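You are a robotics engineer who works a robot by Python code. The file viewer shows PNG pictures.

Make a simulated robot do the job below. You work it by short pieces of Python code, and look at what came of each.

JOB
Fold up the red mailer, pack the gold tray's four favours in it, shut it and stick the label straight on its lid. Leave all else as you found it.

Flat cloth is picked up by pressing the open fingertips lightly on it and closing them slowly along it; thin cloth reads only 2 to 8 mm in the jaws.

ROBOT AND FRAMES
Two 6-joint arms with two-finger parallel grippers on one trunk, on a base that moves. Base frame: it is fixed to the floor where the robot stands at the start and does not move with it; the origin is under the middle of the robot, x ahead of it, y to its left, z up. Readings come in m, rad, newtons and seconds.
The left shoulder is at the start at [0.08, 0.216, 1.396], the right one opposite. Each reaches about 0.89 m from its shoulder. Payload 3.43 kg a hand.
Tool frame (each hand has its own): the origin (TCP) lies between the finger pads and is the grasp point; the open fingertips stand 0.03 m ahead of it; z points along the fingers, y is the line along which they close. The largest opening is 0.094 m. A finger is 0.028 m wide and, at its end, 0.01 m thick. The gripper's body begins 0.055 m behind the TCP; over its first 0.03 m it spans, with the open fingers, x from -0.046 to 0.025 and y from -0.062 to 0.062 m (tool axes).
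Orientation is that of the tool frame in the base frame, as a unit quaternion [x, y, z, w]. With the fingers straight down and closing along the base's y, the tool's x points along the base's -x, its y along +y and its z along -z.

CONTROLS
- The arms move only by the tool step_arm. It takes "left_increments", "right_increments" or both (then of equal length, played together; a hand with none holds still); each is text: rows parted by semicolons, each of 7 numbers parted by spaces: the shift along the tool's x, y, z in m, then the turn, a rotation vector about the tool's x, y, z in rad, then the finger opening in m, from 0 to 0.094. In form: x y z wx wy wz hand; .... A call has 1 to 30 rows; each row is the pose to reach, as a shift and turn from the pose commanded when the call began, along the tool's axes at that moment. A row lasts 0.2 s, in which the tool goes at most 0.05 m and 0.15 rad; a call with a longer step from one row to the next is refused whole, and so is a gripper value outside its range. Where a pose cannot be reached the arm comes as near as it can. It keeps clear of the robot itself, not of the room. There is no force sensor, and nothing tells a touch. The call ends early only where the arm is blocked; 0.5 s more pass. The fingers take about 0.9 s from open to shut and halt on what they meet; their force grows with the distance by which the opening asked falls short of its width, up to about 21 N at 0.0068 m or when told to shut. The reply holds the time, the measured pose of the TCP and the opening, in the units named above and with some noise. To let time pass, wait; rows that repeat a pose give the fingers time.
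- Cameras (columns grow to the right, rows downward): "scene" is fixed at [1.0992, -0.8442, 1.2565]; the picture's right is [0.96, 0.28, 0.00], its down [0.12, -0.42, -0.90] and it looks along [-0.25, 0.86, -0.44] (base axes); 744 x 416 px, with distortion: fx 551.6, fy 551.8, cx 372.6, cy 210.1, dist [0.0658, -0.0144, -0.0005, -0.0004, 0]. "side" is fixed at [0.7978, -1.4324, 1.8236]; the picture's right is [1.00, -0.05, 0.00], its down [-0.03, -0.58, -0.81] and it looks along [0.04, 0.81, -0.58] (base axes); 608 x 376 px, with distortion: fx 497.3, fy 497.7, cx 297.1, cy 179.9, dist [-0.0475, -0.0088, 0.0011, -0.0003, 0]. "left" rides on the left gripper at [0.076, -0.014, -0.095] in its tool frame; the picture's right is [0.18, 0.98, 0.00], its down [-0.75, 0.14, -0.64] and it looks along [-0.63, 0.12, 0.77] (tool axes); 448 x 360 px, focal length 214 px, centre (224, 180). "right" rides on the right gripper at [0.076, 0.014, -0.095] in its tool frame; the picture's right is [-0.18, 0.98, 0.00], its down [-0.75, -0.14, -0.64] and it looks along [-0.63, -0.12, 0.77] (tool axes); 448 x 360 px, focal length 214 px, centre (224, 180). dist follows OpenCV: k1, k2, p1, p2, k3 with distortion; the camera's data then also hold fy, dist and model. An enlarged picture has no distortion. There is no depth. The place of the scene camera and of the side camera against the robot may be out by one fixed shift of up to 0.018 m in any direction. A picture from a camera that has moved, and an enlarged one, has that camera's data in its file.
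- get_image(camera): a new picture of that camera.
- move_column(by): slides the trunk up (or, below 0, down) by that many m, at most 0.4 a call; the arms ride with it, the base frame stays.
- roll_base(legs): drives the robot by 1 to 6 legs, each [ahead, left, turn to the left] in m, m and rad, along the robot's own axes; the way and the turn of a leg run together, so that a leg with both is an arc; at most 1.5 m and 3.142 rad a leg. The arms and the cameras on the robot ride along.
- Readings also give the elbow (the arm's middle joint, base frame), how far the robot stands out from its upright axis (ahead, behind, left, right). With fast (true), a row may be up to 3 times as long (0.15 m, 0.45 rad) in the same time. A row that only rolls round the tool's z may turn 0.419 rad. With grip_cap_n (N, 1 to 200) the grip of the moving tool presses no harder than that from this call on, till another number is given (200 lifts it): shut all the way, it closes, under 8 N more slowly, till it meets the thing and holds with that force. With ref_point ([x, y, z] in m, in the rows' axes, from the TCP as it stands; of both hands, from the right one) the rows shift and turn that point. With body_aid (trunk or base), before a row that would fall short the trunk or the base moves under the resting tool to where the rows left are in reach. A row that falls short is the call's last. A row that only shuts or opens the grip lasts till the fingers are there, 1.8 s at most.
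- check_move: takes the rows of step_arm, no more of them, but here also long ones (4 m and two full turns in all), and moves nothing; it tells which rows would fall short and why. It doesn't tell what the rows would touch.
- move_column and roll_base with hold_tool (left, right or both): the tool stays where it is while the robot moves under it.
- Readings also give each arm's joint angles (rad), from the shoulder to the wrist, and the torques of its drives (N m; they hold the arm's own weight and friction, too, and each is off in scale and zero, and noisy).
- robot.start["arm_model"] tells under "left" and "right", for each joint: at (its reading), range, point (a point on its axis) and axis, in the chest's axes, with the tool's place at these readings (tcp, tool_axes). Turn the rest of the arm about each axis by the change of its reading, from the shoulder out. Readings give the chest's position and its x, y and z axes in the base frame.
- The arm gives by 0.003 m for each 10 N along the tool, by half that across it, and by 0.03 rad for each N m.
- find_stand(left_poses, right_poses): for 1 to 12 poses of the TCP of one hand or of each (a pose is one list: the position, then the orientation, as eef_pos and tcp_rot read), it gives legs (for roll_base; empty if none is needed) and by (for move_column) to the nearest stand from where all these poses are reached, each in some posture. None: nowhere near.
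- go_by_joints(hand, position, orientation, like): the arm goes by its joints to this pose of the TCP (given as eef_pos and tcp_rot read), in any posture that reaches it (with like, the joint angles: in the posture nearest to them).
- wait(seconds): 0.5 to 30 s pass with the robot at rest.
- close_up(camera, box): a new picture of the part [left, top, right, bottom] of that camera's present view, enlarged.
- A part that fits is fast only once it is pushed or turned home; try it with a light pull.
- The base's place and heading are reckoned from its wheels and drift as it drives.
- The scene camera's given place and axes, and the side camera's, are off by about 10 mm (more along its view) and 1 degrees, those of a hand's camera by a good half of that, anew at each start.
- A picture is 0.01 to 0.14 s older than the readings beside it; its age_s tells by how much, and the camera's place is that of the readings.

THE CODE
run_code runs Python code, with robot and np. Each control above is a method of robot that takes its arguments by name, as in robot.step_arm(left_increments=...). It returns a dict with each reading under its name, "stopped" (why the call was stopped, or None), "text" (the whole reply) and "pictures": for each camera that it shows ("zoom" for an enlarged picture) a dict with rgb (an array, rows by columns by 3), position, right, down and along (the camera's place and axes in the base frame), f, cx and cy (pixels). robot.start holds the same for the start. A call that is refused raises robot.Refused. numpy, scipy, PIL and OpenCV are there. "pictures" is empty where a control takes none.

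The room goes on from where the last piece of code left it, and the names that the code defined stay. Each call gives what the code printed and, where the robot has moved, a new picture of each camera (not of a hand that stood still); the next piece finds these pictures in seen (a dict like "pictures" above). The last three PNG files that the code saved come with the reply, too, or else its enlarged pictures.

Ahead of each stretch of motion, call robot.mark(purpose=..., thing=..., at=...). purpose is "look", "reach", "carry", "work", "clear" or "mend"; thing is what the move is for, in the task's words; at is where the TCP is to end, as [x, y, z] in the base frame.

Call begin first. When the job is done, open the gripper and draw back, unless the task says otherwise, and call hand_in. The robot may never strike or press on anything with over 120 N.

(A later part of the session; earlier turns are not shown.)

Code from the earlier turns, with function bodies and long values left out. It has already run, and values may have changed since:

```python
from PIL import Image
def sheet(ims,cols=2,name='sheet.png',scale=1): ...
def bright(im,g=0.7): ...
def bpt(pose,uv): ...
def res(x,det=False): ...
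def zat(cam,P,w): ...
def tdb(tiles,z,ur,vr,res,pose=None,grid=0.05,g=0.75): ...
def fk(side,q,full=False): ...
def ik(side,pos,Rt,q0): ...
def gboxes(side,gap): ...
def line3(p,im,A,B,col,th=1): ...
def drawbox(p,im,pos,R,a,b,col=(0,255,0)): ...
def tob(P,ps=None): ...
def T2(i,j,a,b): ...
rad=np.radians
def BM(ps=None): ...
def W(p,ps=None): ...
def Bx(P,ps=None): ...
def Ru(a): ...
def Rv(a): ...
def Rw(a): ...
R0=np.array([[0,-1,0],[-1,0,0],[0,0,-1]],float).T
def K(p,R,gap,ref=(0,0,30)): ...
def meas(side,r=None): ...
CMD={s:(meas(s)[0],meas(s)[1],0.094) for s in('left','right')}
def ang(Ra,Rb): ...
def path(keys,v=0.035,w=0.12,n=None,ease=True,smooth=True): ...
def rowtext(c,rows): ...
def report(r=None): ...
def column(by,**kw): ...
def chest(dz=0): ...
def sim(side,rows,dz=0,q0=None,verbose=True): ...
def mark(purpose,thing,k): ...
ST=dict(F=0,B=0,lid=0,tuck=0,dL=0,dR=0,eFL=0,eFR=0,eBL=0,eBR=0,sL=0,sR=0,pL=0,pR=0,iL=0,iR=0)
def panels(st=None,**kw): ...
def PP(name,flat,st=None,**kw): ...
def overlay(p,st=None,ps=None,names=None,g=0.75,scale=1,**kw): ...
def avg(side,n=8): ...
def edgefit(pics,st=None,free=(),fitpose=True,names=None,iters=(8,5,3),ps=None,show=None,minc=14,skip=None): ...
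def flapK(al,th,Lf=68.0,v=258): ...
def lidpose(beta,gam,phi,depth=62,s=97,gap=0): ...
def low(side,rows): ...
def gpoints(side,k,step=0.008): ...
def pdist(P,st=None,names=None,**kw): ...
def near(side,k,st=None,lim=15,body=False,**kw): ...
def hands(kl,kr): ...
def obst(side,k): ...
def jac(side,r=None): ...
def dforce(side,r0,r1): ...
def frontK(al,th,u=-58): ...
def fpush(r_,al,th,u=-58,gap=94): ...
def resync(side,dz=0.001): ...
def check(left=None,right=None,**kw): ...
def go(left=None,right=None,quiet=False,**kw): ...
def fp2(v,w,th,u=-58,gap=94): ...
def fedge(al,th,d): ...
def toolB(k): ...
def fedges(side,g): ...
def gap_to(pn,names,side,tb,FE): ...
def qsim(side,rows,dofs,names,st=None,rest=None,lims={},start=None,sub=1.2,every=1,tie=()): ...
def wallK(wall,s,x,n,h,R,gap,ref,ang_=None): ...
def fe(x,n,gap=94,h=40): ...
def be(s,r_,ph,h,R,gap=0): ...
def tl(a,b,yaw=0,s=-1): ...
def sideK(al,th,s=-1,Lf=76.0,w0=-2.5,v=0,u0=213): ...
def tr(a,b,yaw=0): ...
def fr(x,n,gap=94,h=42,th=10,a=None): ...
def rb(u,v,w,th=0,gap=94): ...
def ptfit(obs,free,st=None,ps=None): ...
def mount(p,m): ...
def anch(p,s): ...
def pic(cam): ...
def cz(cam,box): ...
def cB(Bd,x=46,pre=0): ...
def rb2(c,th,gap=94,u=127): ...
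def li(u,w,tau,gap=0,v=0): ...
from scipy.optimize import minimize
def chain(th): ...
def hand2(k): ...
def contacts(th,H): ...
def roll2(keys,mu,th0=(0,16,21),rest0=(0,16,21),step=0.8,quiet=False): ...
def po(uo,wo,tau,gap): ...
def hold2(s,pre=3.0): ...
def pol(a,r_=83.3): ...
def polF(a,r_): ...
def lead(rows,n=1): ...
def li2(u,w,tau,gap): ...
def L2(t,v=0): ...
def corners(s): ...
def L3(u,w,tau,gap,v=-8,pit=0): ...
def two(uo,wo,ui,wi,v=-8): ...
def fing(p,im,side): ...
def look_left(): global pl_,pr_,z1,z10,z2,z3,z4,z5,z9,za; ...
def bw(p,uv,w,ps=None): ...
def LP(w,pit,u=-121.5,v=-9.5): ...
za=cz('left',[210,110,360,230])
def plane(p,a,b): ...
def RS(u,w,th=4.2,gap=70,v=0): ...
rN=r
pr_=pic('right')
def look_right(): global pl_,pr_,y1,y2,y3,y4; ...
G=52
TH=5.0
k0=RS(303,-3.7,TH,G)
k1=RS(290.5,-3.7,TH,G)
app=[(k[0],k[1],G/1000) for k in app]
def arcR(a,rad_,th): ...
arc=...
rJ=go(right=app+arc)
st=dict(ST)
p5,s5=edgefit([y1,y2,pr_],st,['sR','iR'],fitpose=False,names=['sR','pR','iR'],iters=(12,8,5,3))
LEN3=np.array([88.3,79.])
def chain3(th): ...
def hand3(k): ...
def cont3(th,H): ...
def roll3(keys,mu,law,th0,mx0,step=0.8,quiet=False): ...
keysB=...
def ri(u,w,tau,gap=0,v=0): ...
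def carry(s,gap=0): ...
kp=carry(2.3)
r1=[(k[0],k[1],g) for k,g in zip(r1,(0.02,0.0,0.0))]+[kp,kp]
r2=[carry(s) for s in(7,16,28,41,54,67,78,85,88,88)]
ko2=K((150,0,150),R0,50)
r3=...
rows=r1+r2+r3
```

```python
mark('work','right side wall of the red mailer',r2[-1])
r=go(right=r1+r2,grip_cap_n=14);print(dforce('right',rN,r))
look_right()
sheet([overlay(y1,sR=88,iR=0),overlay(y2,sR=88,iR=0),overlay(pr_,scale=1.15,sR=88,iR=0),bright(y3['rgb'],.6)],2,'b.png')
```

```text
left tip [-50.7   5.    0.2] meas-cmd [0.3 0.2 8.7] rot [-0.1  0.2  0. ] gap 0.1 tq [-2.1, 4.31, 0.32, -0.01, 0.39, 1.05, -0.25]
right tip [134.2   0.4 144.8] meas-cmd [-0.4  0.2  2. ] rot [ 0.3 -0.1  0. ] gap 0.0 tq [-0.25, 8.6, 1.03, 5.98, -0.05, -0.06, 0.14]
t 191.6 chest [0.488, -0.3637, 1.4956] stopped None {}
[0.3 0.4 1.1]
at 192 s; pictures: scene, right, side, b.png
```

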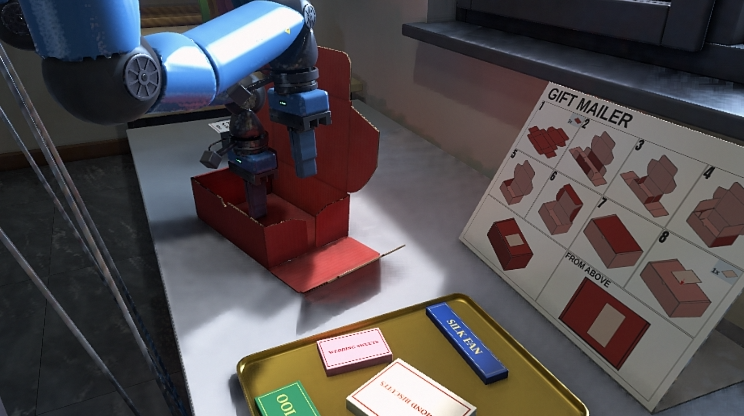

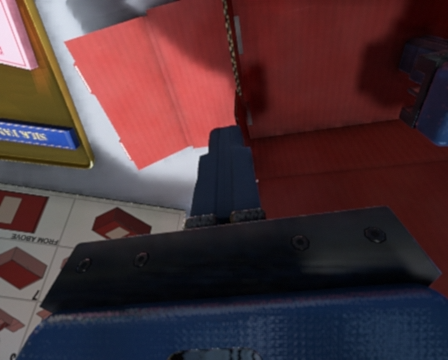

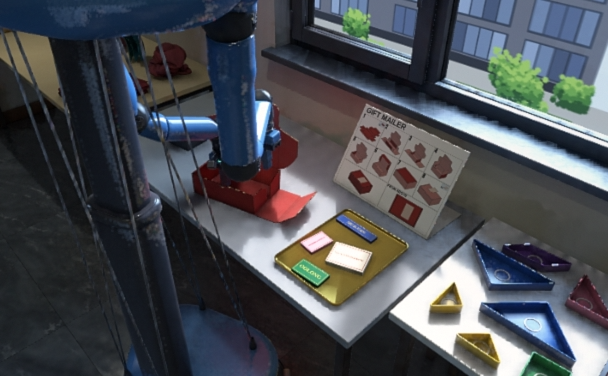

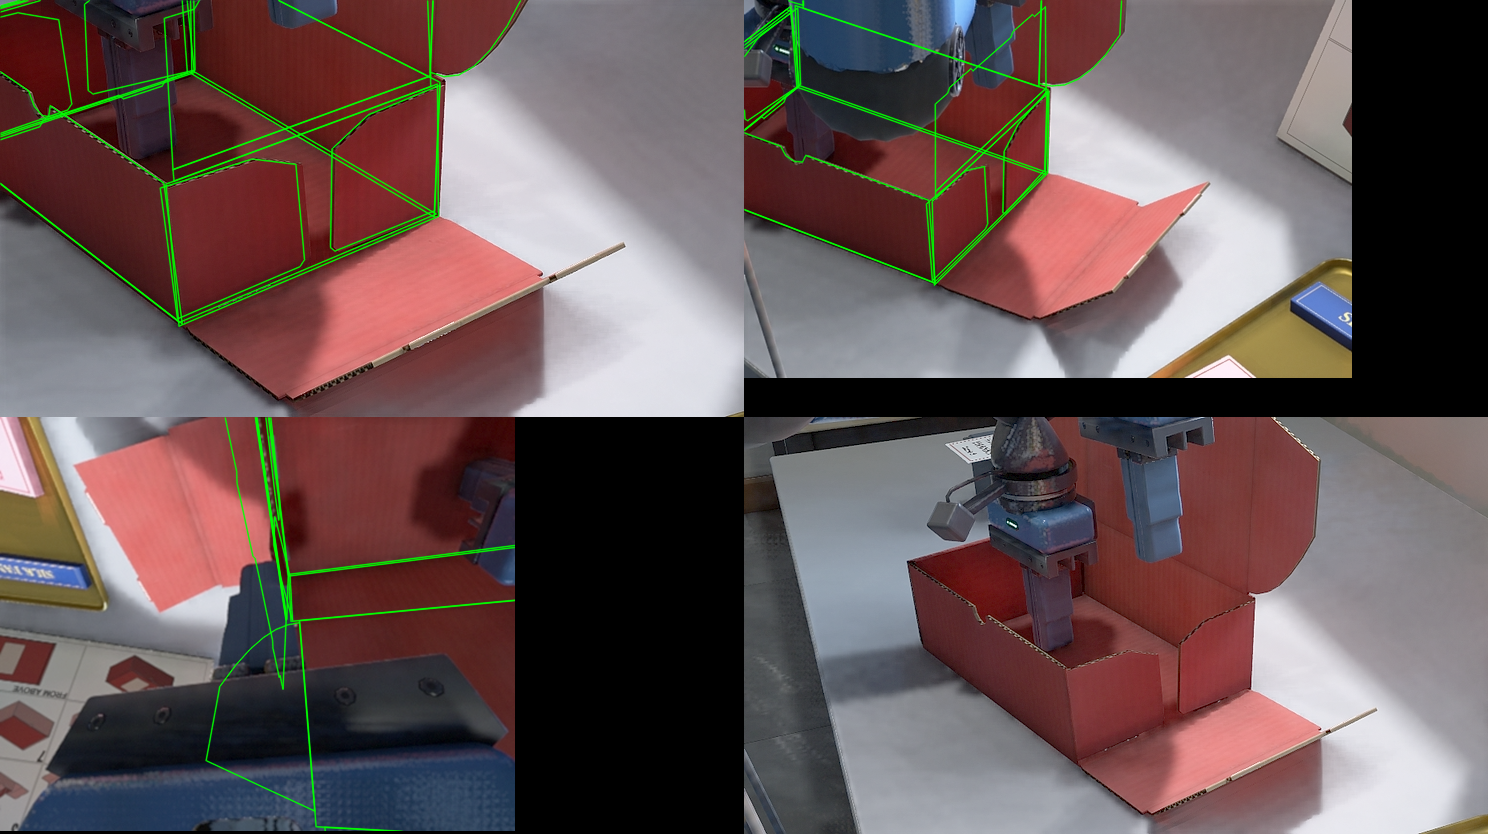

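```python
st=dict(ST);st.update(iR=36,pR=0,sR=0)
p5,s5=edgefit([y1,y2,pr_],st,['sR','iR'],fitpose=False,names=['sR','pR','iR'],iters=(12,8,5,3))
ST.update(s5)
keysC=[(-312,45,30,0),(-298,14,30,0),(-276,10,30,0),(-250,10,30,0),(-238,20,30,0),(-226,42,30,10),(-210,66,28,35),(-190,87,25,60),(-170,101,23,70),(-150,108,23,70),(-128,110,25,70),(-108,107,27,68),(-92,100,27,62),po(-132,69,23,58),po(-130,68,15,57)]
for law,mx in(('hard',78),('soft',97)):
    for mu in(0.15,0.5): roll3(keysC,mu,law,(0,36),(0,mx))
```

```text
n [122, 73, 23] med 0.41 shift [0. 0. 0.] yaw 0.00 {'sR': np.float64(-0.3), 'iR': np.float64(39.5)}
hard mu 0.15
[-298, 14, 30, 0] -> sig 0 abs 35 spine [-216.    0.] ear 999 
[-276, 10, 30, 0] -> sig 0 abs 38 spine [-216.    0.] ear 999 v1/(2, np.True_)@35:0.1N
[-250, 10, 30, 0] -> sig 7 abs 50 spine [-216.   11.] ear 999 v1/(2, np.True_)@61:0.2N
[-238, 20, 30, 0] -> sig 12 abs 58 spine [-214.   18.] ear 999 v1/(2, np.True_)@66:0.3N
[-226, 42, 30, 10] -> sig 23 abs 68 spine [-209.   34.] ear 999 c1/(14, 1)@43:0.5N
[-210, 66, 28, 35] -> sig 38 abs 80 spine [-197.   55.] ear 999 c0/(8, 1)@16:0.8N
[-190, 87, 25, 60] -> sig 52 abs 96 spine [-182.   70.] ear 999 c0/(8, 1)@21:0.9N
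[-170, 101, 23, 70] -> sig 62 abs 110 spine [-169.   78.] ear 203 c0/(8, 1)@27:1.0N
[-150, 108, 23, 70] -> sig 71 abs 122 spine [-156.   84.] ear 136 c0/(8, 1)@31:1.0N
[-128, 110, 25, 70] -> sig 81 abs 134 spine [-142.   87.] ear 106 c0/(8, 1)@34:1.1N
[-108, 107, 27, 68] -> sig 90 abs 145 spine [-129.   88.] ear 91 c0/(8, 1)@35:1.2N
[-92, 100, 27, 62] -> sig 90 abs 165 spine [-128.   88.] ear 89 c0/(0, 1)@38:2.3N
[-79, 92, 23, 58] -> sig 90 abs 179 spine [-128.   88.] ear 88 c0/(0, 1)@49:2.0N
[-75, 83, 15, 57] -> sig 90 abs 188 spine [-128.   88.] ear 88 c0/(0, 1)@53:2.1N c2/(0, 0)@68:3.0N
hard mu 0.5
[-298, 14, 30, 0] -> sig 0 abs 35 spine [-216.    0.] ear 999 
[-276, 10, 30, 0] -> sig 0 abs 38 spine [-216.    0.] ear 999 v1/(2, np.True_)@35:0.1N
[-250, 10, 30, 0] -> sig 6 abs 51 spine [-216.   10.] ear 999 v1/(2, np.True_)@61:0.3N
[-238, 20, 30, 0] -> sig 11 abs 59 spine [-215.   17.] ear 999 v1/(2, np.True_)@65:0.4N
[-226, 42, 30, 10] -> sig 23 abs 68 spine [-209.   35.] ear 999 c1/(14, 1)@43:0.5N
[-210, 66, 28, 35] -> sig 38 abs 79 spine [-197.   55.] ear 999 c0/(8, 1)@16:0.7N
[-190, 87, 25, 60] -> sig 52 abs 95 spine [-182.   70.] ear 999 c0/(8, 1)@20:0.7N
[-170, 101, 23, 70] -> sig 63 abs 108 spine [-168.   79.] ear 212 c0/(8, 1)@26:0.8N
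[-150, 108, 23, 70] -> sig 72 abs 120 spine [-155.   84.] ear 138 c0/(8, 1)@30:0.8N
[-128, 110, 25, 70] -> sig 82 abs 132 spine [-140.   87.] ear 106 c0/(8, 1)@32:0.9N
[-108, 107, 27, 68] -> sig 90 abs 145 spine [-128.   88.] ear 91 c0/(8, 1)@35:1.2N
[-92, 100, 27, 62] -> sig 90 abs 165 spine [-128.   88.] ear 89 c0/(0, 1)@38:2.3N
[-79, 92, 23, 58] -> sig 90 abs 179 spine [-128.   88.] ear 88 c0/(0, 1)@49:2.0N
[-75, 83, 15, 57] -> sig 90 abs 188 spine [-128.   88.] ear 88 c0/(0, 1)@53:2.1N c2/(0, 0)@68:3.0N
soft mu 0.15
[-298, 14, 30, 0] -> sig 0 abs 47 spine [-216.    0.] ear 999 
[-276, 10, 30, 0] -> sig 0 abs 47 spine [-216.    0.] ear 999 
[-250, 10, 30, 0] -> sig 1 abs 54 spine [-216.    2.] ear 999 v1/(2, np.True_)@55:0.2N
[-238, 20, 30, 0] -> sig 5 abs 65 spine [-216.    7.] ear 999 c1/(14, 1)@50:0.6N
[-226, 42, 30, 10] -> sig 14 abs 83 spine [-214.   21.] ear 999 c0/(8, 1)@26:1.9N
[-210, 66, 28, 35] -> sig 12 abs 105 spine [-214.   18.] ear 353 c0/(8, 1)@53:1.9N
[-190, 87, 25, 60] -> sig 6 abs 109 spine [-216.   10.] ear 274 v0/(2, np.False_)@-1:1.1N
[-170, 101, 23, 70] -> sig 3 abs 77 spine [-216.    5.] ear 999 c2/(0, 1)@71:0.7N
[-150, 108, 23, 70] -> sig 6 abs 93 spine [-216.   10.] ear 999 c2/(0, 1)@71:1.0N
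[-128, 110, 25, 70] -> sig 9 abs 112 spine [-215.   14.] ear 243 c2/(0, 1)@70:1.5N
[-108, 107, 27, 68] -> sig 14 abs 131 spine [-214.   21.] ear 123 c2/(0, 1)@71:1.5N
[-92, 100, 27, 62] -> sig 8 abs 137 spine [-215.   12.] ear 99 
[-79, 92, 23, 58] -> sig 0 abs 104 spine [-216.    0.] ear 358 
[-75, 83, 15, 57] -> sig 0 abs 88 spine [-216.    0.] ear 999 
soft mu 0.5
[-298, 14, 30, 0] -> sig 0 abs 47 spine [-216.    0.] ear 999 
[-276, 10, 30, 0] -> sig 0 abs 47 spine [-216.    0.] ear 999 
[-250, 10, 30, 0] -> sig 1 abs 54 spine [-216.    1.] ear 999 v1/(2, np.True_)@54:0.2N
[-238, 20, 30, 0] -> sig 4 abs 65 spine [-216.    6.] ear 999 c1/(14, 1)@51:0.7N
[-226, 42, 30, 10] -> sig 15 abs 82 spine [-213.   23.] ear 999 c0/(8, 1)@24:1.7N
[-210, 66, 28, 35] -> sig 29 abs 100 spine [-205.   43.] ear 999 c0/(8, 1)@27:1.7N
[-190, 87, 25, 60] -> sig 44 abs 111 spine [-191.   62.] ear 235 c0/(8, 1)@30:1.3N
[-170, 101, 23, 70] -> sig 54 abs 122 spine [-180.   72.] ear 162 c0/(8, 1)@37:1.1N
[-150, 108, 23, 70] -> sig 63 abs 132 spine [-169.   78.] ear 128 c0/(8, 1)@42:1.1N
[-128, 110, 25, 70] -> sig 72 abs 143 spine [-155.   84.] ear 108 c0/(8, 1)@45:1.0N
[-108, 107, 27, 68] -> sig 81 abs 154 spine [-142.   87.] ear 96 c0/(0, 1)@39:0.8N c0/(8, 1)@47:0.4N
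[-92, 100, 27, 62] -> sig 89 abs 166 spine [-130.   88.] ear 90 c0/(0, 1)@40:1.6N
[-79, 92, 23, 58] -> sig 90 abs 179 spine [-128.   88.] ear 88 c0/(0, 1)@49:1.7N
[-75, 83, 15, 57] -> sig 90 abs 188 spine [-128.   88.] ear 88 c0/(0, 1)@53:2.0N c2/(0, 0)@68:3.0N
at 192 s; pictures: none, as the robot has not moved
```

```python
def tipk(sig,i,r,tau,gap):
    a=rad(sig+i);H=np.array([-128-88.3*np.cos(rad(sig)),88.3*np.sin(rad(sig))]);d=np.array([-np.cos(a),np.sin(a)]);n=np.array([-d[1],d[0]])
    c=H+r*d+3*n;p=c-8*np.array([np.cos(rad(tau)),np.sin(rad(tau))]);return (p[0],p[1],tau,gap)
keysD=[(-310,35,40,0),(-295,12,40,0),(-270,9,40,0),(-240,9,40,0),tipk(12,60,14,40,0),tipk(25,62,15,38,0),tipk(38,64,17,34,20),tipk(50,64,21,28,50),tipk(62,62,27,24,70),(-150,108,23,70),(-128,110,25,70),(-108,107,27,68),(-92,100,27,62),po(-132,69,23,58)]
print(np.round(keysD))
roll3(keysD,0.15,'soft',(0,47),(0,97));roll3(keysD,0.3,'hard',(0,39),(0,83))
for du,dw in((5,0),(-5,0),(0,4),(0,-3)):
    print(du,dw,roll3([(k[0]+du,k[1]+dw,k[2],k[3]) for k in keysD[:-3]],0.15,'soft',(0,47),(0,97),quiet=True).round())
```

```text
[[-310.   35.   40.    0.]
 [-295.   12.   40.    0.]
 [-270.    9.   40.    0.]
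 [-240.    9.   40.    0.]
 [-228.   26.   40.    0.]
 [-218.   47.   38.    0.]
 [-204.   67.   34.   20.]
 [-186.   84.   28.   50.]
 [-164.   99.   24.   70.]
 [-150.  108.   23.   70.]
 [-128.  110.   25.   70.]
 [-108.  107.   27.   68.]
 [ -92.  100.   27.   62.]
 [ -79.   92.   23.   58.]]
soft mu 0.15
[-295, 12, 40, 0] -> sig 0 abs 47 spine [-216.    0.] ear 999 
[-270, 9, 40, 0] -> sig 0 abs 47 spine [-216.    0.] ear 999 
[-240, 9, 40, 0] -> sig 1 abs 54 spine [-216.    2.] ear 999 c1/(14, 1)@48:0.3N
[-228, 26, 40, 0] -> sig 11 abs 73 spine [-215.   16.] ear 999 c0/(8, 1)@16:2.2N
[-218, 47, 38, 0] -> sig 16 abs 96 spine [-213.   25.] ear 999 c0/(8, 1)@27:2.7N
[-204, 67, 34, 20] -> sig 11 abs 110 spine [-215.   17.] ear 262 c0/(8, 1)@57:1.9N
[-186, 84, 28, 50] -> sig 4 abs 110 spine [-216.    6.] ear 263 
[-164, 99, 24, 70] -> sig 4 abs 82 spine [-216.    6.] ear 999 c2/(0, 1)@66:0.7N
[-150, 108, 23, 70] -> sig 10 abs 93 spine [-215.   15.] ear 999 c2/(0, 1)@66:0.9N
[-128, 110, 25, 70] -> sig 12 abs 112 spine [-214.   18.] ear 237 c2/(0, 1)@66:1.4N
[-108, 107, 27, 68] -> sig 17 abs 133 spine [-213.   25.] ear 120 c2/(0, 1)@67:1.6N
[-92, 100, 27, 62] -> sig 8 abs 137 spine [-215.   12.] ear 99 
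[-79, 92, 23, 58] -> sig 0 abs 104 spine [-216.    0.] ear 358 
hard mu 0.3
[-295, 12, 40, 0] -> sig 0 abs 38 spine [-216.    0.] ear 999 
[-270, 9, 40, 0] -> sig 0 abs 38 spine [-216.    0.] ear 999 
[-240, 9, 40, 0] -> sig 5 abs 49 spine [-216.    8.] ear 999 v1/(2, np.True_)@62:0.2N
[-228, 26, 40, 0] -> sig 14 abs 62 spine [-214.   22.] ear 999 c0/(8, 1)@12:0.1N c1/(14, 1)@40:0.5N
[-218, 47, 38, 0] -> sig 29 abs 71 spine [-206.   42.] ear 999 c0/(8, 1)@11:0.7N
[-204, 67, 34, 20] -> sig 42 abs 86 spine [-193.   59.] ear 999 c0/(8, 1)@12:0.8N
[-186, 84, 28, 50] -> sig 55 abs 100 spine [-179.   72.] ear 999 c0/(8, 1)@16:0.9N
[-164, 99, 24, 70] -> sig 66 abs 115 spine [-164.   81.] ear 166 c0/(8, 1)@22:0.9N
[-150, 108, 23, 70] -> sig 71 abs 123 spine [-157.   83.] ear 135 c0/(8, 1)@31:0.9N
[-128, 110, 25, 70] -> sig 80 abs 135 spine [-144.   87.] ear 106 c0/(8, 1)@35:1.0N
[-108, 107, 27, 68] -> sig 89 abs 147 spine [-130.   88.] ear 92 c0/(8, 1)@37:1.1N
[-92, 100, 27, 62] -> sig 90 abs 165 spine [-128.   88.] ear 89 c0/(0, 1)@38:2.1N
[-79, 92, 23, 58] -> sig 90 abs 179 spine [-128.   88.] ear 88 c0/(0, 1)@49:2.0N
5 0 [57. 92.]
-5 0 [10. 98.]
0 4 [13. 98.]
0 -3 [ 11. 102.]
at 192 s; pictures: none, as the robot has not moved
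```

```python
kA_=[(-312,45,30,0),(-298,14,30,0),(-276,11,30,0),(-253,21,30,0),(-233,38,30,0),(-214,57,30,0),(-194,78,32,0),(-172,93,34,0),(-150,101,36,0),(-135,104,37,0)]
for mu in(0.15,0.3,0.5,0.8): print('left',mu,roll3(kA_,mu,'soft',(0,28),(0,65),quiet=True).round(),'hard',roll3(kA_,mu,'hard',(0,28),(0,65),quiet=True).round())
keysE=[(-310,35,40,0),(-295,12,40,0),(-270,8.5,40,0),(-240,8.5,40,0),(-229,12,40,0),(-223,26,40,0),(-214,45,38,0),(-201,65,34,20),(-184,83,28,50),(-164,98,24,70),(-148,107,23,70),(-128,110,25,70)]
for mu in(0.15,0.3,0.5):
  for du,dw in((0,0),(4,0),(-4,0)):
    print(mu,du,dw,roll3([(k[0]+du,k[1]+dw,k[2],k[3]) for k in keysE],mu,'soft',(0,47),(0,97),quiet=True).round(),roll3([(k[0]+du,k[1]+dw,k[2],k[3]) for k in keysE],mu,'hard',(0,39),(0,83),quiet=True).round())
```

```text
left 0.15 [83. 38.] hard [83. 40.]
left 0.3 [83. 37.] hard [83. 39.]
left 0.5 [84. 36.] hard [83. 38.]
left 0.8 [82. 43.] hard [83. 37.]
0.15 0 0 [53. 94.] [79. 57.]
0.15 4 0 [58. 90.] [81. 58.]
0.15 -4 0 [10. 99.] [77. 57.]
0.3 0 0 [66. 80.] [80. 55.]
0.3 4 0 [68. 79.] [82. 55.]
0.3 -4 0 [63. 81.] [78. 55.]
0.5 0 0 [73. 70.] [81. 53.]
0.5 4 0 [75. 70.] [83. 53.]
0.5 -4 0 [71. 70.] [79. 53.]
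at 192 s; pictures: none, as the robot has not moved
```

```python
def R2(k,du=0,v=0): return ri(-k[0]+du,k[1],k[2],k[3],v)
app=path([CMD['right'],ri(230,125,14),ri(303,72,32),ri(311,35,40),ri(295,12,40),ri(270,8.5,40)],v=0.04,w=0.12,n=11)
psh=path([R2(k) for k in keysE[2:]],v=0.018,n=16)
rows=lead(app+psh)
print(len(rows),low('right',rows),[obst('right',k) for k in rows[6:12:2]],[near('right',k,lim=12,names=['iR','sR']) if False else near('right',k,lim=12) for k in app[3:]],hands(meas('left'),rows[-1]))
sim('right',rows)
mark('work','right side wall of the red mailer',rows[-1])
r=go(right=rows,grip_cap_n=200);print(dforce('right',rN,r));corners('right')
look_right()
st=dict(ST);st.update(sR=77,iR=60,pR=5)
p5,s5=edgefit([y1,y2,pr_],st,['sR','iR'],fitpose=False,names=['sR','pR','iR'],iters=(12,8,5,3))
sheet([overlay(y1,s5),overlay(y2,s5),overlay(pr_,s5,scale=1.15),bright(y1['rgb'],.6)],2,'b.png')
```

```text
27 2.1 [(620, 185), (629, 149), (590, 151)] [{}, {}, {}, {}, {}, {}, {}, {'iR': 4}] 114
right 27 rows maxerr 0.0000 minmargin 0.29 maxdq 0.22 lowest elbow [ 254. -298.  369.] q end [ 0.1  -0.14  0.    1.63  0.44 -1.51 -0.05]
left tip [-50.7   5.1   0.2] meas-cmd [0.3 0.3 8.7] rot [-0.1  0.2  0. ] gap 0.1 tq [-1.99, 4.43, 0.23, -0.13, 0.44, 0.97, -0.26]
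right tip [158.4  -0.6  94.9] meas-cmd [-1.5 -0.7 -0.2] rot [ 0.1 -0.5 -0.1] gap 69.5 tq [-0.07, 6.52, 0.97, 5.59, 0.67, -0.11, 0.09]
t 197.3 chest [0.488, -0.3638, 1.4956] stopped None {}
[-1.4 -0.7  0.2]
right corners [126.8  -0.6 109.3] [190.1  -0.6  80.5]
n [70, 50, 29] med 0.77 shift [0. 0. 0.] yaw 0.00 {'sR': np.float64(79.0), 'iR': np.float64(52.4)}
at 197 s; pictures: scene, right, side, b.png
```

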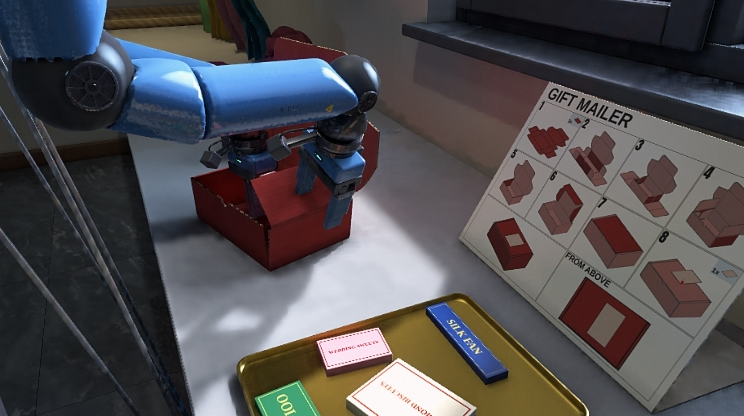

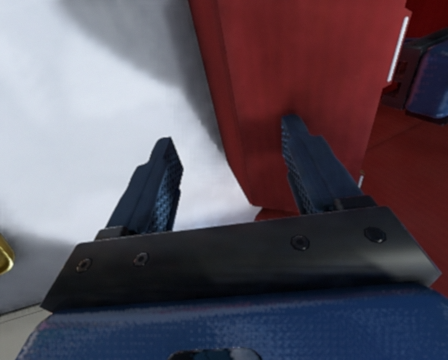

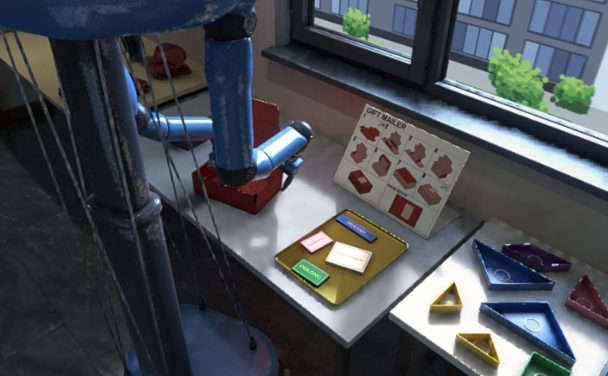

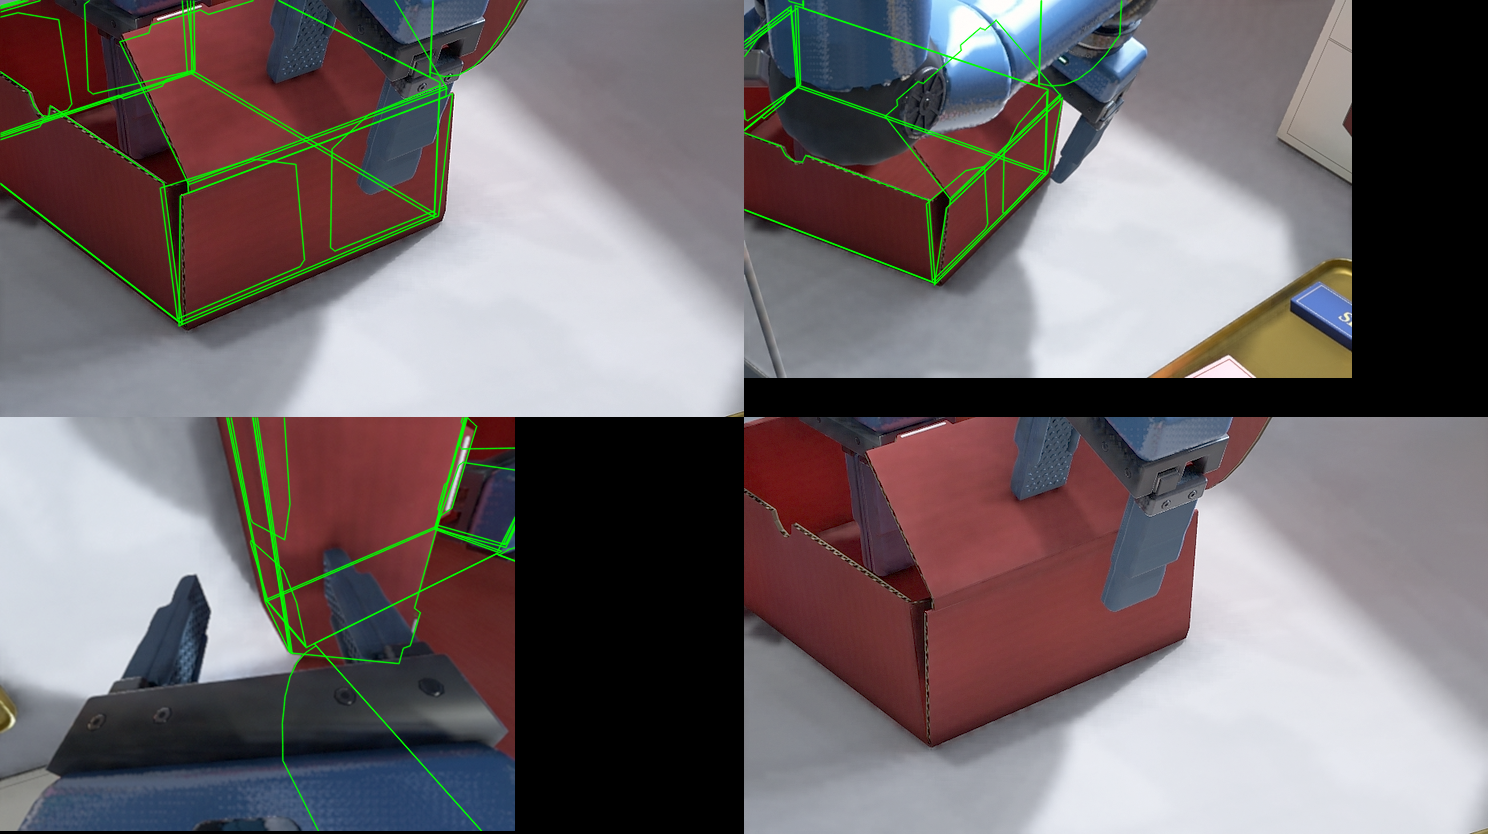

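```python
ST.update(s5)
zz=cz('right',[150,0,330,145])
Image.fromarray(bright(zz['rgb'],.5)).resize((896,720),Image.BICUBIC).save('a.png')
im=pr_['rgb'].astype(float);red=im[:,:,0]-im[:,:,2]
for y in(10,40,80,120,150):
    row=red[y,150:260];x=150+np.argmax(row>0.5*np.median(red[y,235:250]));print(y,x,bw(pr_,(x-0.5,y),0),bw(pr_,(x-0.5,y),80))
m=meas('right');print(Bx(pr_['position']))
```

```text
10 192 [[133.  -71.8   0. ]] [[158.4 -73.1  80. ]]
40 200 [[132.  -50.7   0. ]] [[157.7 -60.   80. ]]
80 209 [[131.9 -17.3   0. ]] [[157.7 -39.2  80. ]]
120 218 [[131.9  24.8   0. ]] [[157.6 -13.   80. ]]
150 225 [[131.5  64.4   0. ]] [[157.4  11.7  80. ]]
[200.1323 -75.2072 211.8259]
at 197 s; pictures: a.png
```

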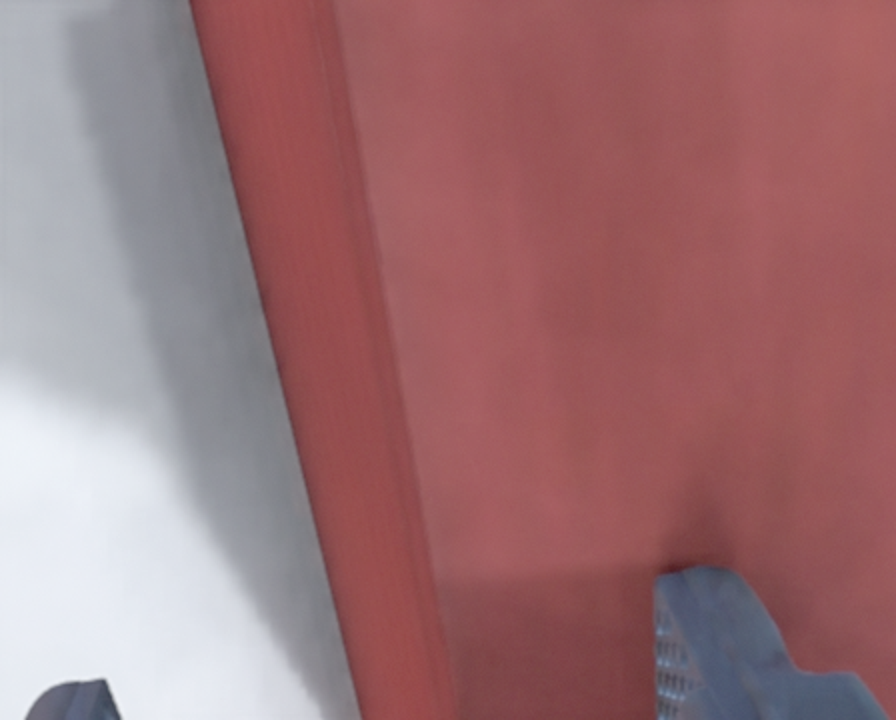

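```python
oR=np.array([-1.0,0])
def twoR(uo,wo,ui,wi,v=0): return ri(ui-oR[0],wi-oR[1],np.degrees(np.arctan2(wi-wo,uo-ui)),np.hypot(ui-uo,wi-wo),v)
k4=twoR(128.5,68,71,77)
a=path([CMD['right'],ri(109,107,27,68),ri(93,100,27,62),twoR(131.5,69,78,92),k4],n=9)
b=path([k4,twoR(128.1,58,79,61.5),twoR(128.1,49,87,49),twoR(128.1,45.5,90,45.5)],n=7)
rows=lead(a+b);print([hands(meas('left'),k) for k in rows[8::3]],near('right',rows[-1],body=True,lim=30,sR=90,iR=140))
mark('work','right inner wall of the red mailer',rows[-1])
r=go(right=rows);print(dforce('right',rN,r));corners('right')
look_right();y4=zat('scene',W((125,-70,70)),80)
sheet([bright(y1['rgb'],.6),bright(y4['rgb'],.6),bright(pr_['rgb'],.6),bright(y2['rgb'],.6)],2,'b.png')
```

```text
[59, 55, 51] {}
left tip [-50.6   5.2   0.3] meas-cmd [0.4 0.3 8.8] rot [0.  0.3 0. ] gap 0.1 tq [-3.25, 3.86, 0.28, 0.15, 0.97, 0.78, -0.22]
right tip [113.8  -0.3  51.1] meas-cmd [ 3.4 -0.6  5.6] rot [ 0.7 -0.6  0.3] gap 40.8 tq [-2.41, 6.71, 0.84, 3.52, 2.53, 1.02, 0.11]
t 200.9 chest [0.4892, -0.3649, 1.4959] stopped None {}
[-10.    0.2 -11.9]
right corners [93.4 -0.4 50.9] [134.2  -0.1  51.3]
at 201 s; pictures: scene, right, side, b.png
```

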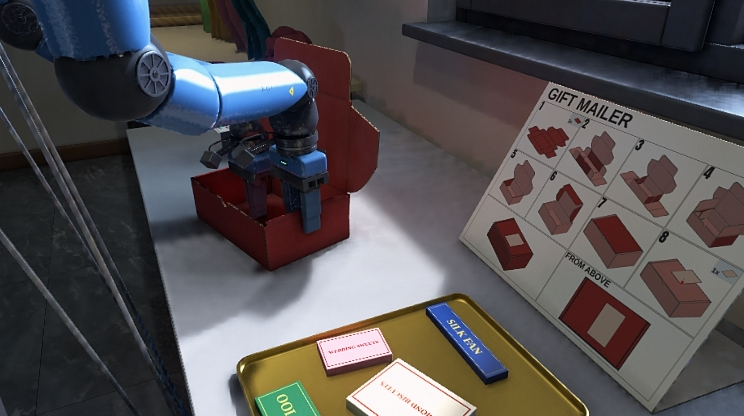

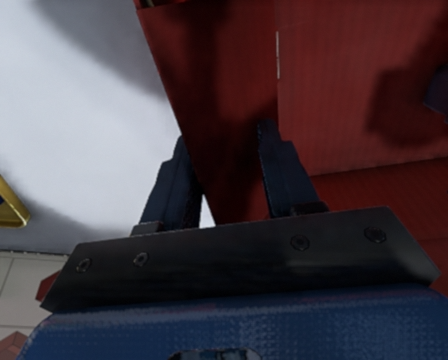

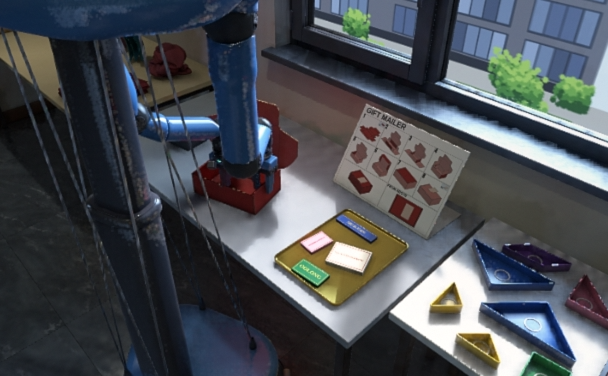

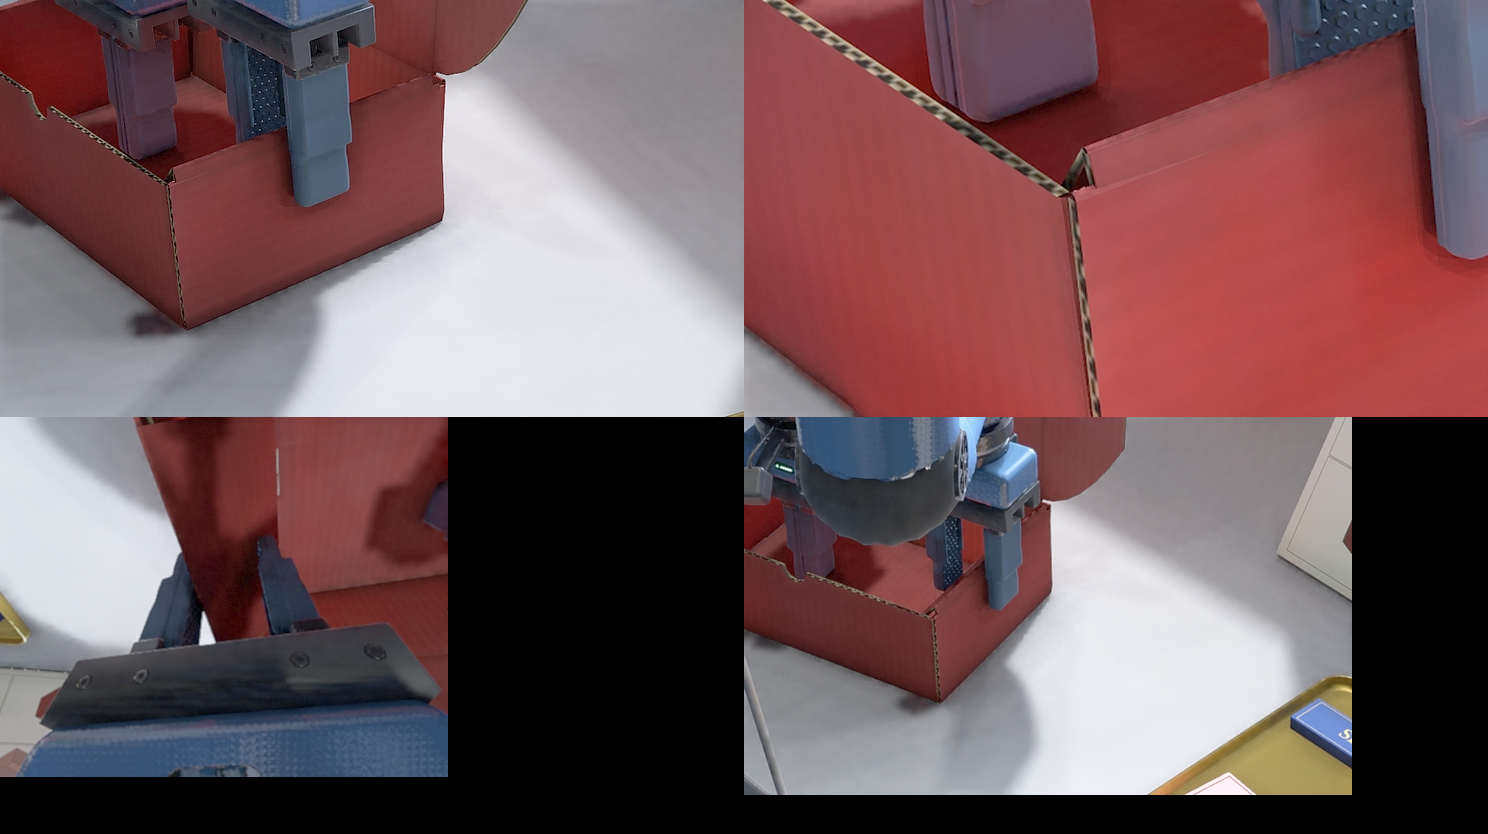

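```python
def RP(uo,ui,w,pit,gap=None,v=0): return K(((uo+ui)/2+0.5,v,w),Ru(pit)@R0,(uo-ui) if gap is None else gap)
ks=[RP(132.3,99.8,42,4),RP(132.8,109.5,34.5,12),RP(133.3,117.5,29,20),RP(134,121,25,25)]
rows=lead(path([CMD['right']]+ks,n=9));rows[-2]=(rows[-2][0],rows[-2][1],0.008);rows[-1]=(rows[-1][0],rows[-1][1],0.0);rows+=[rows[-1]]*2
print([round(k[2]*1000) for k in rows],hands(meas('left'),rows[-1]))
mark('work','right inner wall of the red mailer',rows[-1])
r=go(right=rows);print(dforce('right',rN,r));corners('right')
y4=zat('scene',W((125,-70,70)),80);y5=zat('left',W((120,0,10)),150);pl_=pic('left');pr_=pic('right')
sheet([bright(y4['rgb'],.6),bright(y5['rgb'],.5),bright(pr_['rgb'],.5),bright(pl_['rgb'],.5)],2,'b.png')
```

```text
[32, 28, 25, 21, 18, 16, 14, 8, 0, 0, 0] 68
left tip [-50.6   5.2   0.2] meas-cmd [0.4 0.4 8.7] rot [-0.   0.2  0. ] gap 0.1 tq [-2.51, 4.51, 0.18, 0.21, 0.75, 1.02, -0.16]
right tip [127.    3.2  34.7] meas-cmd [-0.9  2.9  9.5] rot [0.7 0.3 0.1] gap 13.1 tq [-2.37, -7.17, 0.81, -0.73, 2.55, -0.8, 0.18]
t 203.5 chest [0.4898, -0.3638, 1.4954] stopped None {}
[ -4.7 -12.  -11.2]
right corners [120.4   3.2  34.7] [133.5   3.2  34.6]
at 204 s; pictures: scene, right, side, b.png
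```

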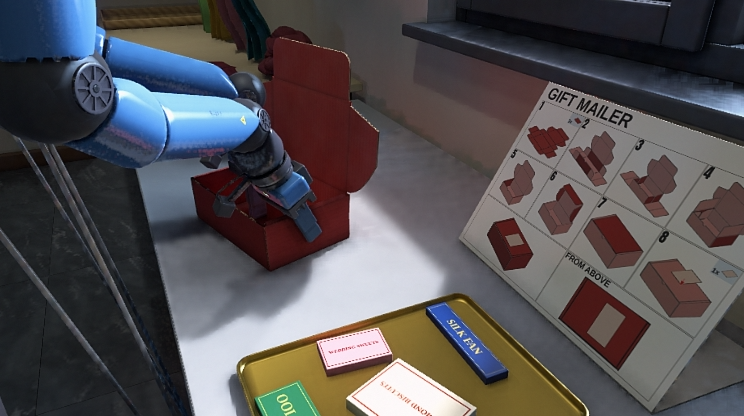

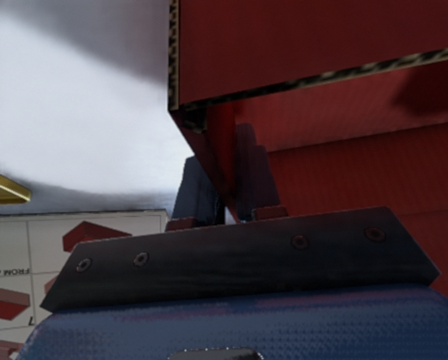

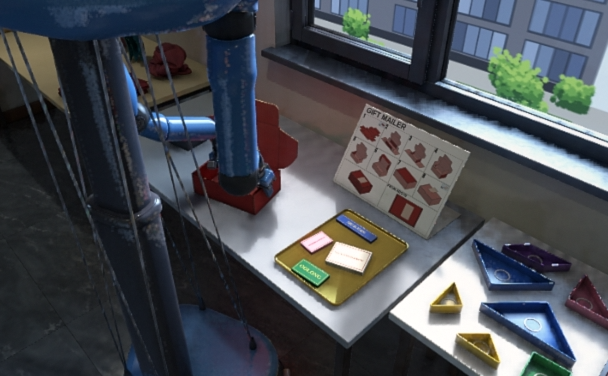

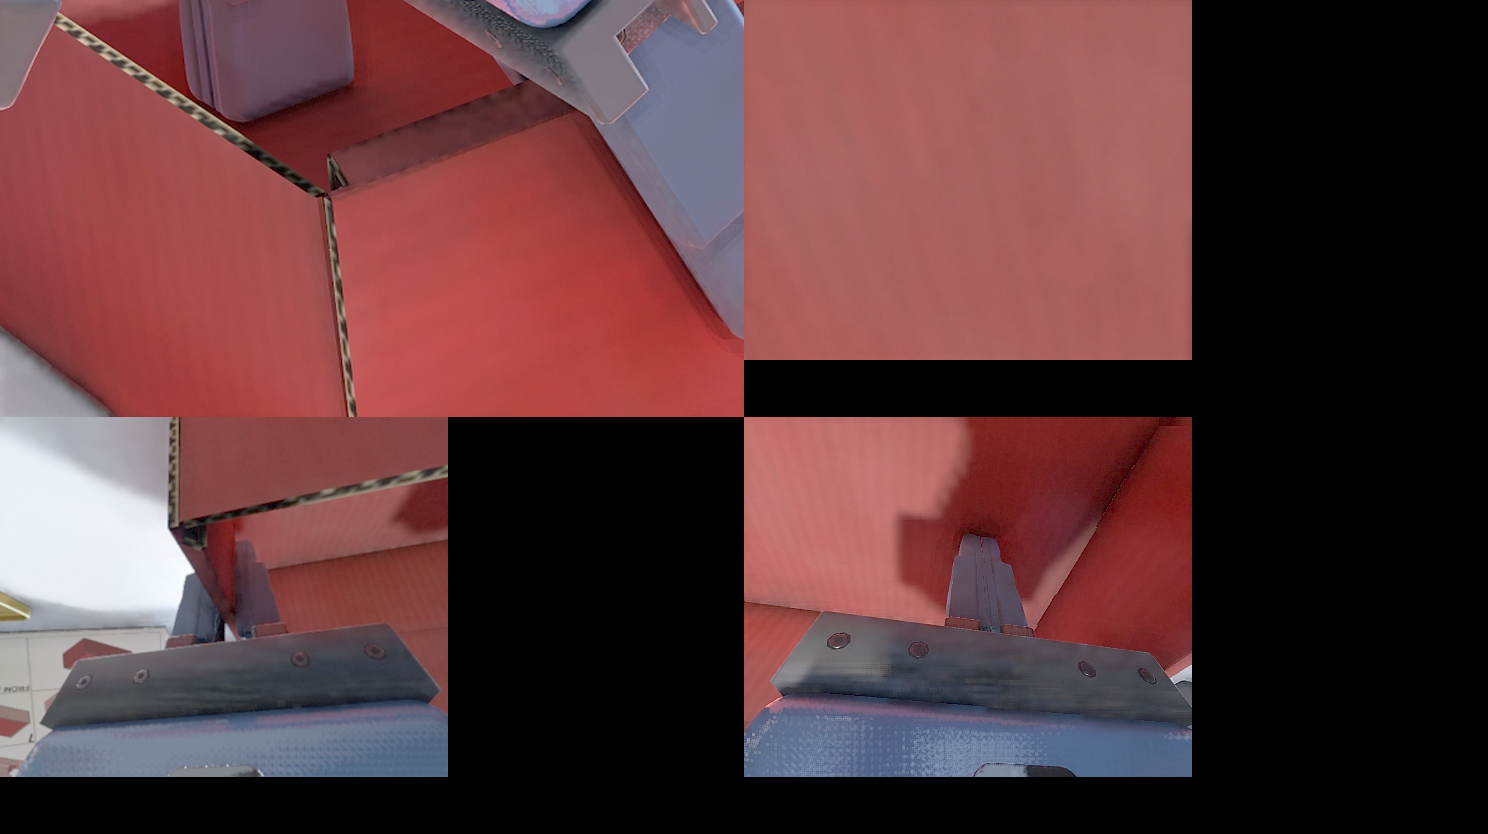

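```python
def RQ(w,pit=25,u=127.5,v=-2,gap=0): return K((u,v,w),Ru(pit)@R0,gap)
rows=path([CMD['right'],RQ(12)],n=3)+path([RQ(12),RQ(1)],n=3)
mark('work','top of the right side wall',RQ(12))
r=go(right=rows,grip_cap_n=10);print(dforce('right',rN,r))
m=meas('right');wc=Bx(m[0]+m[1]@[0,0,0.03])[2]
if wc<17:
    r=go(right=[CMD['right']]+path([CMD['right'],RQ(-9)],n=3)+[RQ(-9)],grip_cap_n=200);print(dforce('right',rN,r))
y4=zat('scene',W((125,-70,70)),80);pr_=pic('right');za=cz('right',[100,110,260,238])
sheet([bright(y4['rgb'],.6),np.array(Image.fromarray(bright(za['rgb'],.4)).resize((672,540),Image.BICUBIC))],2,'b.png')
```

```text
left tip [-50.7   5.1   0.3] meas-cmd [0.4 0.1 8.8] rot [ 0.2  0.3 -0.1] gap 0.1 tq [-2.96, 3.77, 0.15, 0.14, 1.11, 0.62, -0.18]
right tip [127.2  -3.   11.4] meas-cmd [-0.3 -0.6 10.6] rot [-1.  -0.1 -0. ] gap 14.1 tq [-2.35, -4.7, 0.91, -1.52, 2.41, 0.3, -0.11]
t 205.8 chest [0.4894, -0.3665, 1.4968] stopped None {}
[ -7.7  -3.7 -22. ]
STOPPED time_s: 207.3
left_eef_pos: [0.626, 0.0284, 0.7944]
left_tcp_rot: [-0.487, 0.873, -0.001, 0.0]
left_finger_gap: 0.0001
left_joint angles: [-0.431, 0.096, 0.0, 1.14, 0.0, -1.234, 0.372]
left_joint torques: [-1.27, 7.57, 0.37, 2.84, 0.24, 0.06, -0.25]
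left_elbow: [0.3951, -0.1464, 1.14]
right_eef_pos: [0.7641, -0.0839, 0.8027]
right_tcp_rot: [-0.473, 0.858, 0.095, 0.175]
right_finger_gap: 0.0131
right_joint angles: [-0.483, -0.229, 0.0, 1.456, -0.269, -0.897, 0.689]
right_joint torques: [-0.5, 4.12, 1.16, 4.44, 0.26, 0.93, 0.1]
right_elbow: [0.7152, -0.4385, 1.134]
right joints allow a turn about the tool's z of: [2.269, -3.665]
trunk travel left (down, up): [-0.828, 0.012]
robot x, y, heading: [0.49, -0.3598, 1.079]
stands out: [0.458, 0.383, 0.362, 0.328]
chest position: [0.4904, -0.3609, 1.4941]
chest axes: [[0.4718, 0.8817, -0.0006], [-0.8817, 0.4718, 0.0], [0.0003, 0.0006, 1.0]]
stopped in row 5 (right hand): the arm was blocked; the commanded pose is now the measured one
left tip [-50.2   8.7   1.7] meas-cmd [ 0.7  4.  10.2] rot [-0.3  0.  -0.1] gap 0.1 tq [-1.27, 7.57, 0.37, 2.84, 0.24, 0.06, -0.25]
right tip [126.5   0.2  12.4] meas-cmd [-1.   3.2 21.8] rot [-2.  -0.2  0.3] gap 13.1 tq [-0.5, 4.12, 1.16, 4.44, 0.26, 0.93, 0.1]
t 207.3 chest [0.4904, -0.3609, 1.4941] stopped stopped in row 5 (right hand): the arm was blocked; the commanded pose is now the measured one {}
!!! time_s: 207.3
left_eef_pos: [0.626, 0.0284, 0.7944]
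left_tcp_rot: [-0.487, 0.873, -0.001, 0.0]
left_finger_gap: 0.0001
left_joint angles: [-0.431, 0.096, 0.0, 1.14, 0.0, -1.234, 0.372]
left_joint torques: [-1.27, 7.57, 0.37, 2.84, 0.24, 0.06, -0.25]
left_elbow: [0.3951, -0.1464, 1.14]
right_eef_pos: [0.7641, -0.0839, 0.8027]
right_tcp_rot: [-0.473, 0.858, 0.095, 0.175]
right_finger_gap: 0.0131
right_joint angles: [-0.483, -0.229, 0.0, 1.456, -0.269, -0.897, 0.689]
right_joint torques: [-0.5, 4.12, 1.16, 4.44, 0.26, 0.93, 0.1]
right_elbow: [0.7152, -0.4385, 1.134]
right joints allow a turn about the tool's z of: [2.269, -3.665]
trunk travel left (down, up): [-0.828, 0.012]
robot x, y, heading: [0.49, -0.3598, 1.079]
stands out: [0.458, 0.383, 0.362, 0.328]
chest position: [0.4904, -0.3609, 1.4941]
chest axes: [[0.4718, 0.8817, -0.0006], [-0.8817, 0.4718, 0.0], [0.0003, 0.0006, 1.0]]
stopped in row 5 (right hand): the arm was blocked; the commanded pose is now the measured one
Traceback (most recent call last):
  File "code145", line 7, in <module>
    r=go(right=[CMD['right']]+path([CMD['right'],RQ(-9)],n=3)+[RQ(-9)],grip_cap_n=200);print(dforce('right',rN,r))
  File "code50", line 15, in go
    if 'out of reach' in r['text'] or r['stopped']: print('!!!',r['text']);raise RuntimeError('fell short')
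                                                                           ^^^^^^^^^^^^^^^^^^^^^^^^^^^^^^^^
RuntimeError: fell short
at 207 s; pictures: scene, right, left, side
```

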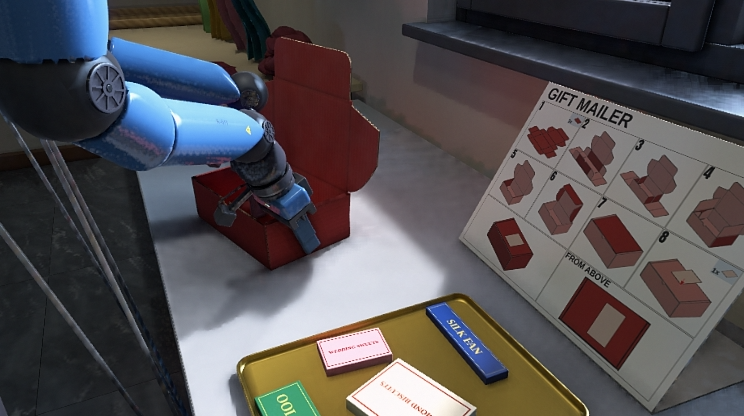

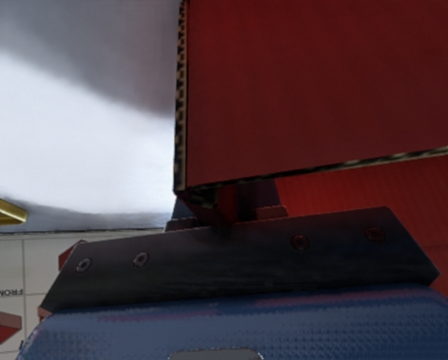

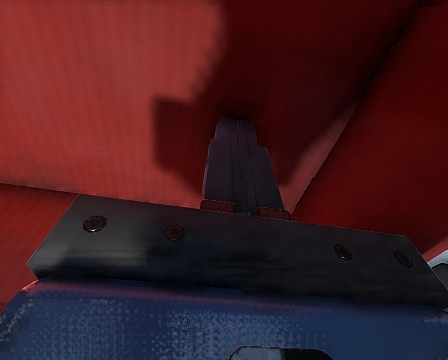

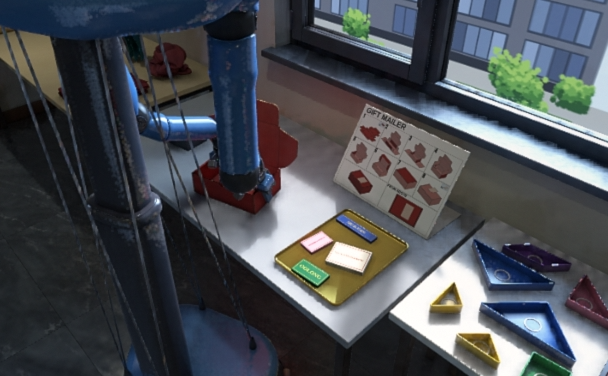

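```python
resync('left',0);resync('right',0)
y4=zat('scene',W((125,-70,70)),80);za=cz('right',[150,150,270,246])
sheet([bright(y4['rgb'],.6),np.array(Image.fromarray(bright(za['rgb'],.4)).resize((896,720),Image.BICUBIC))],2,'b.png')
```

```text
at 207 s; pictures: b.png
```

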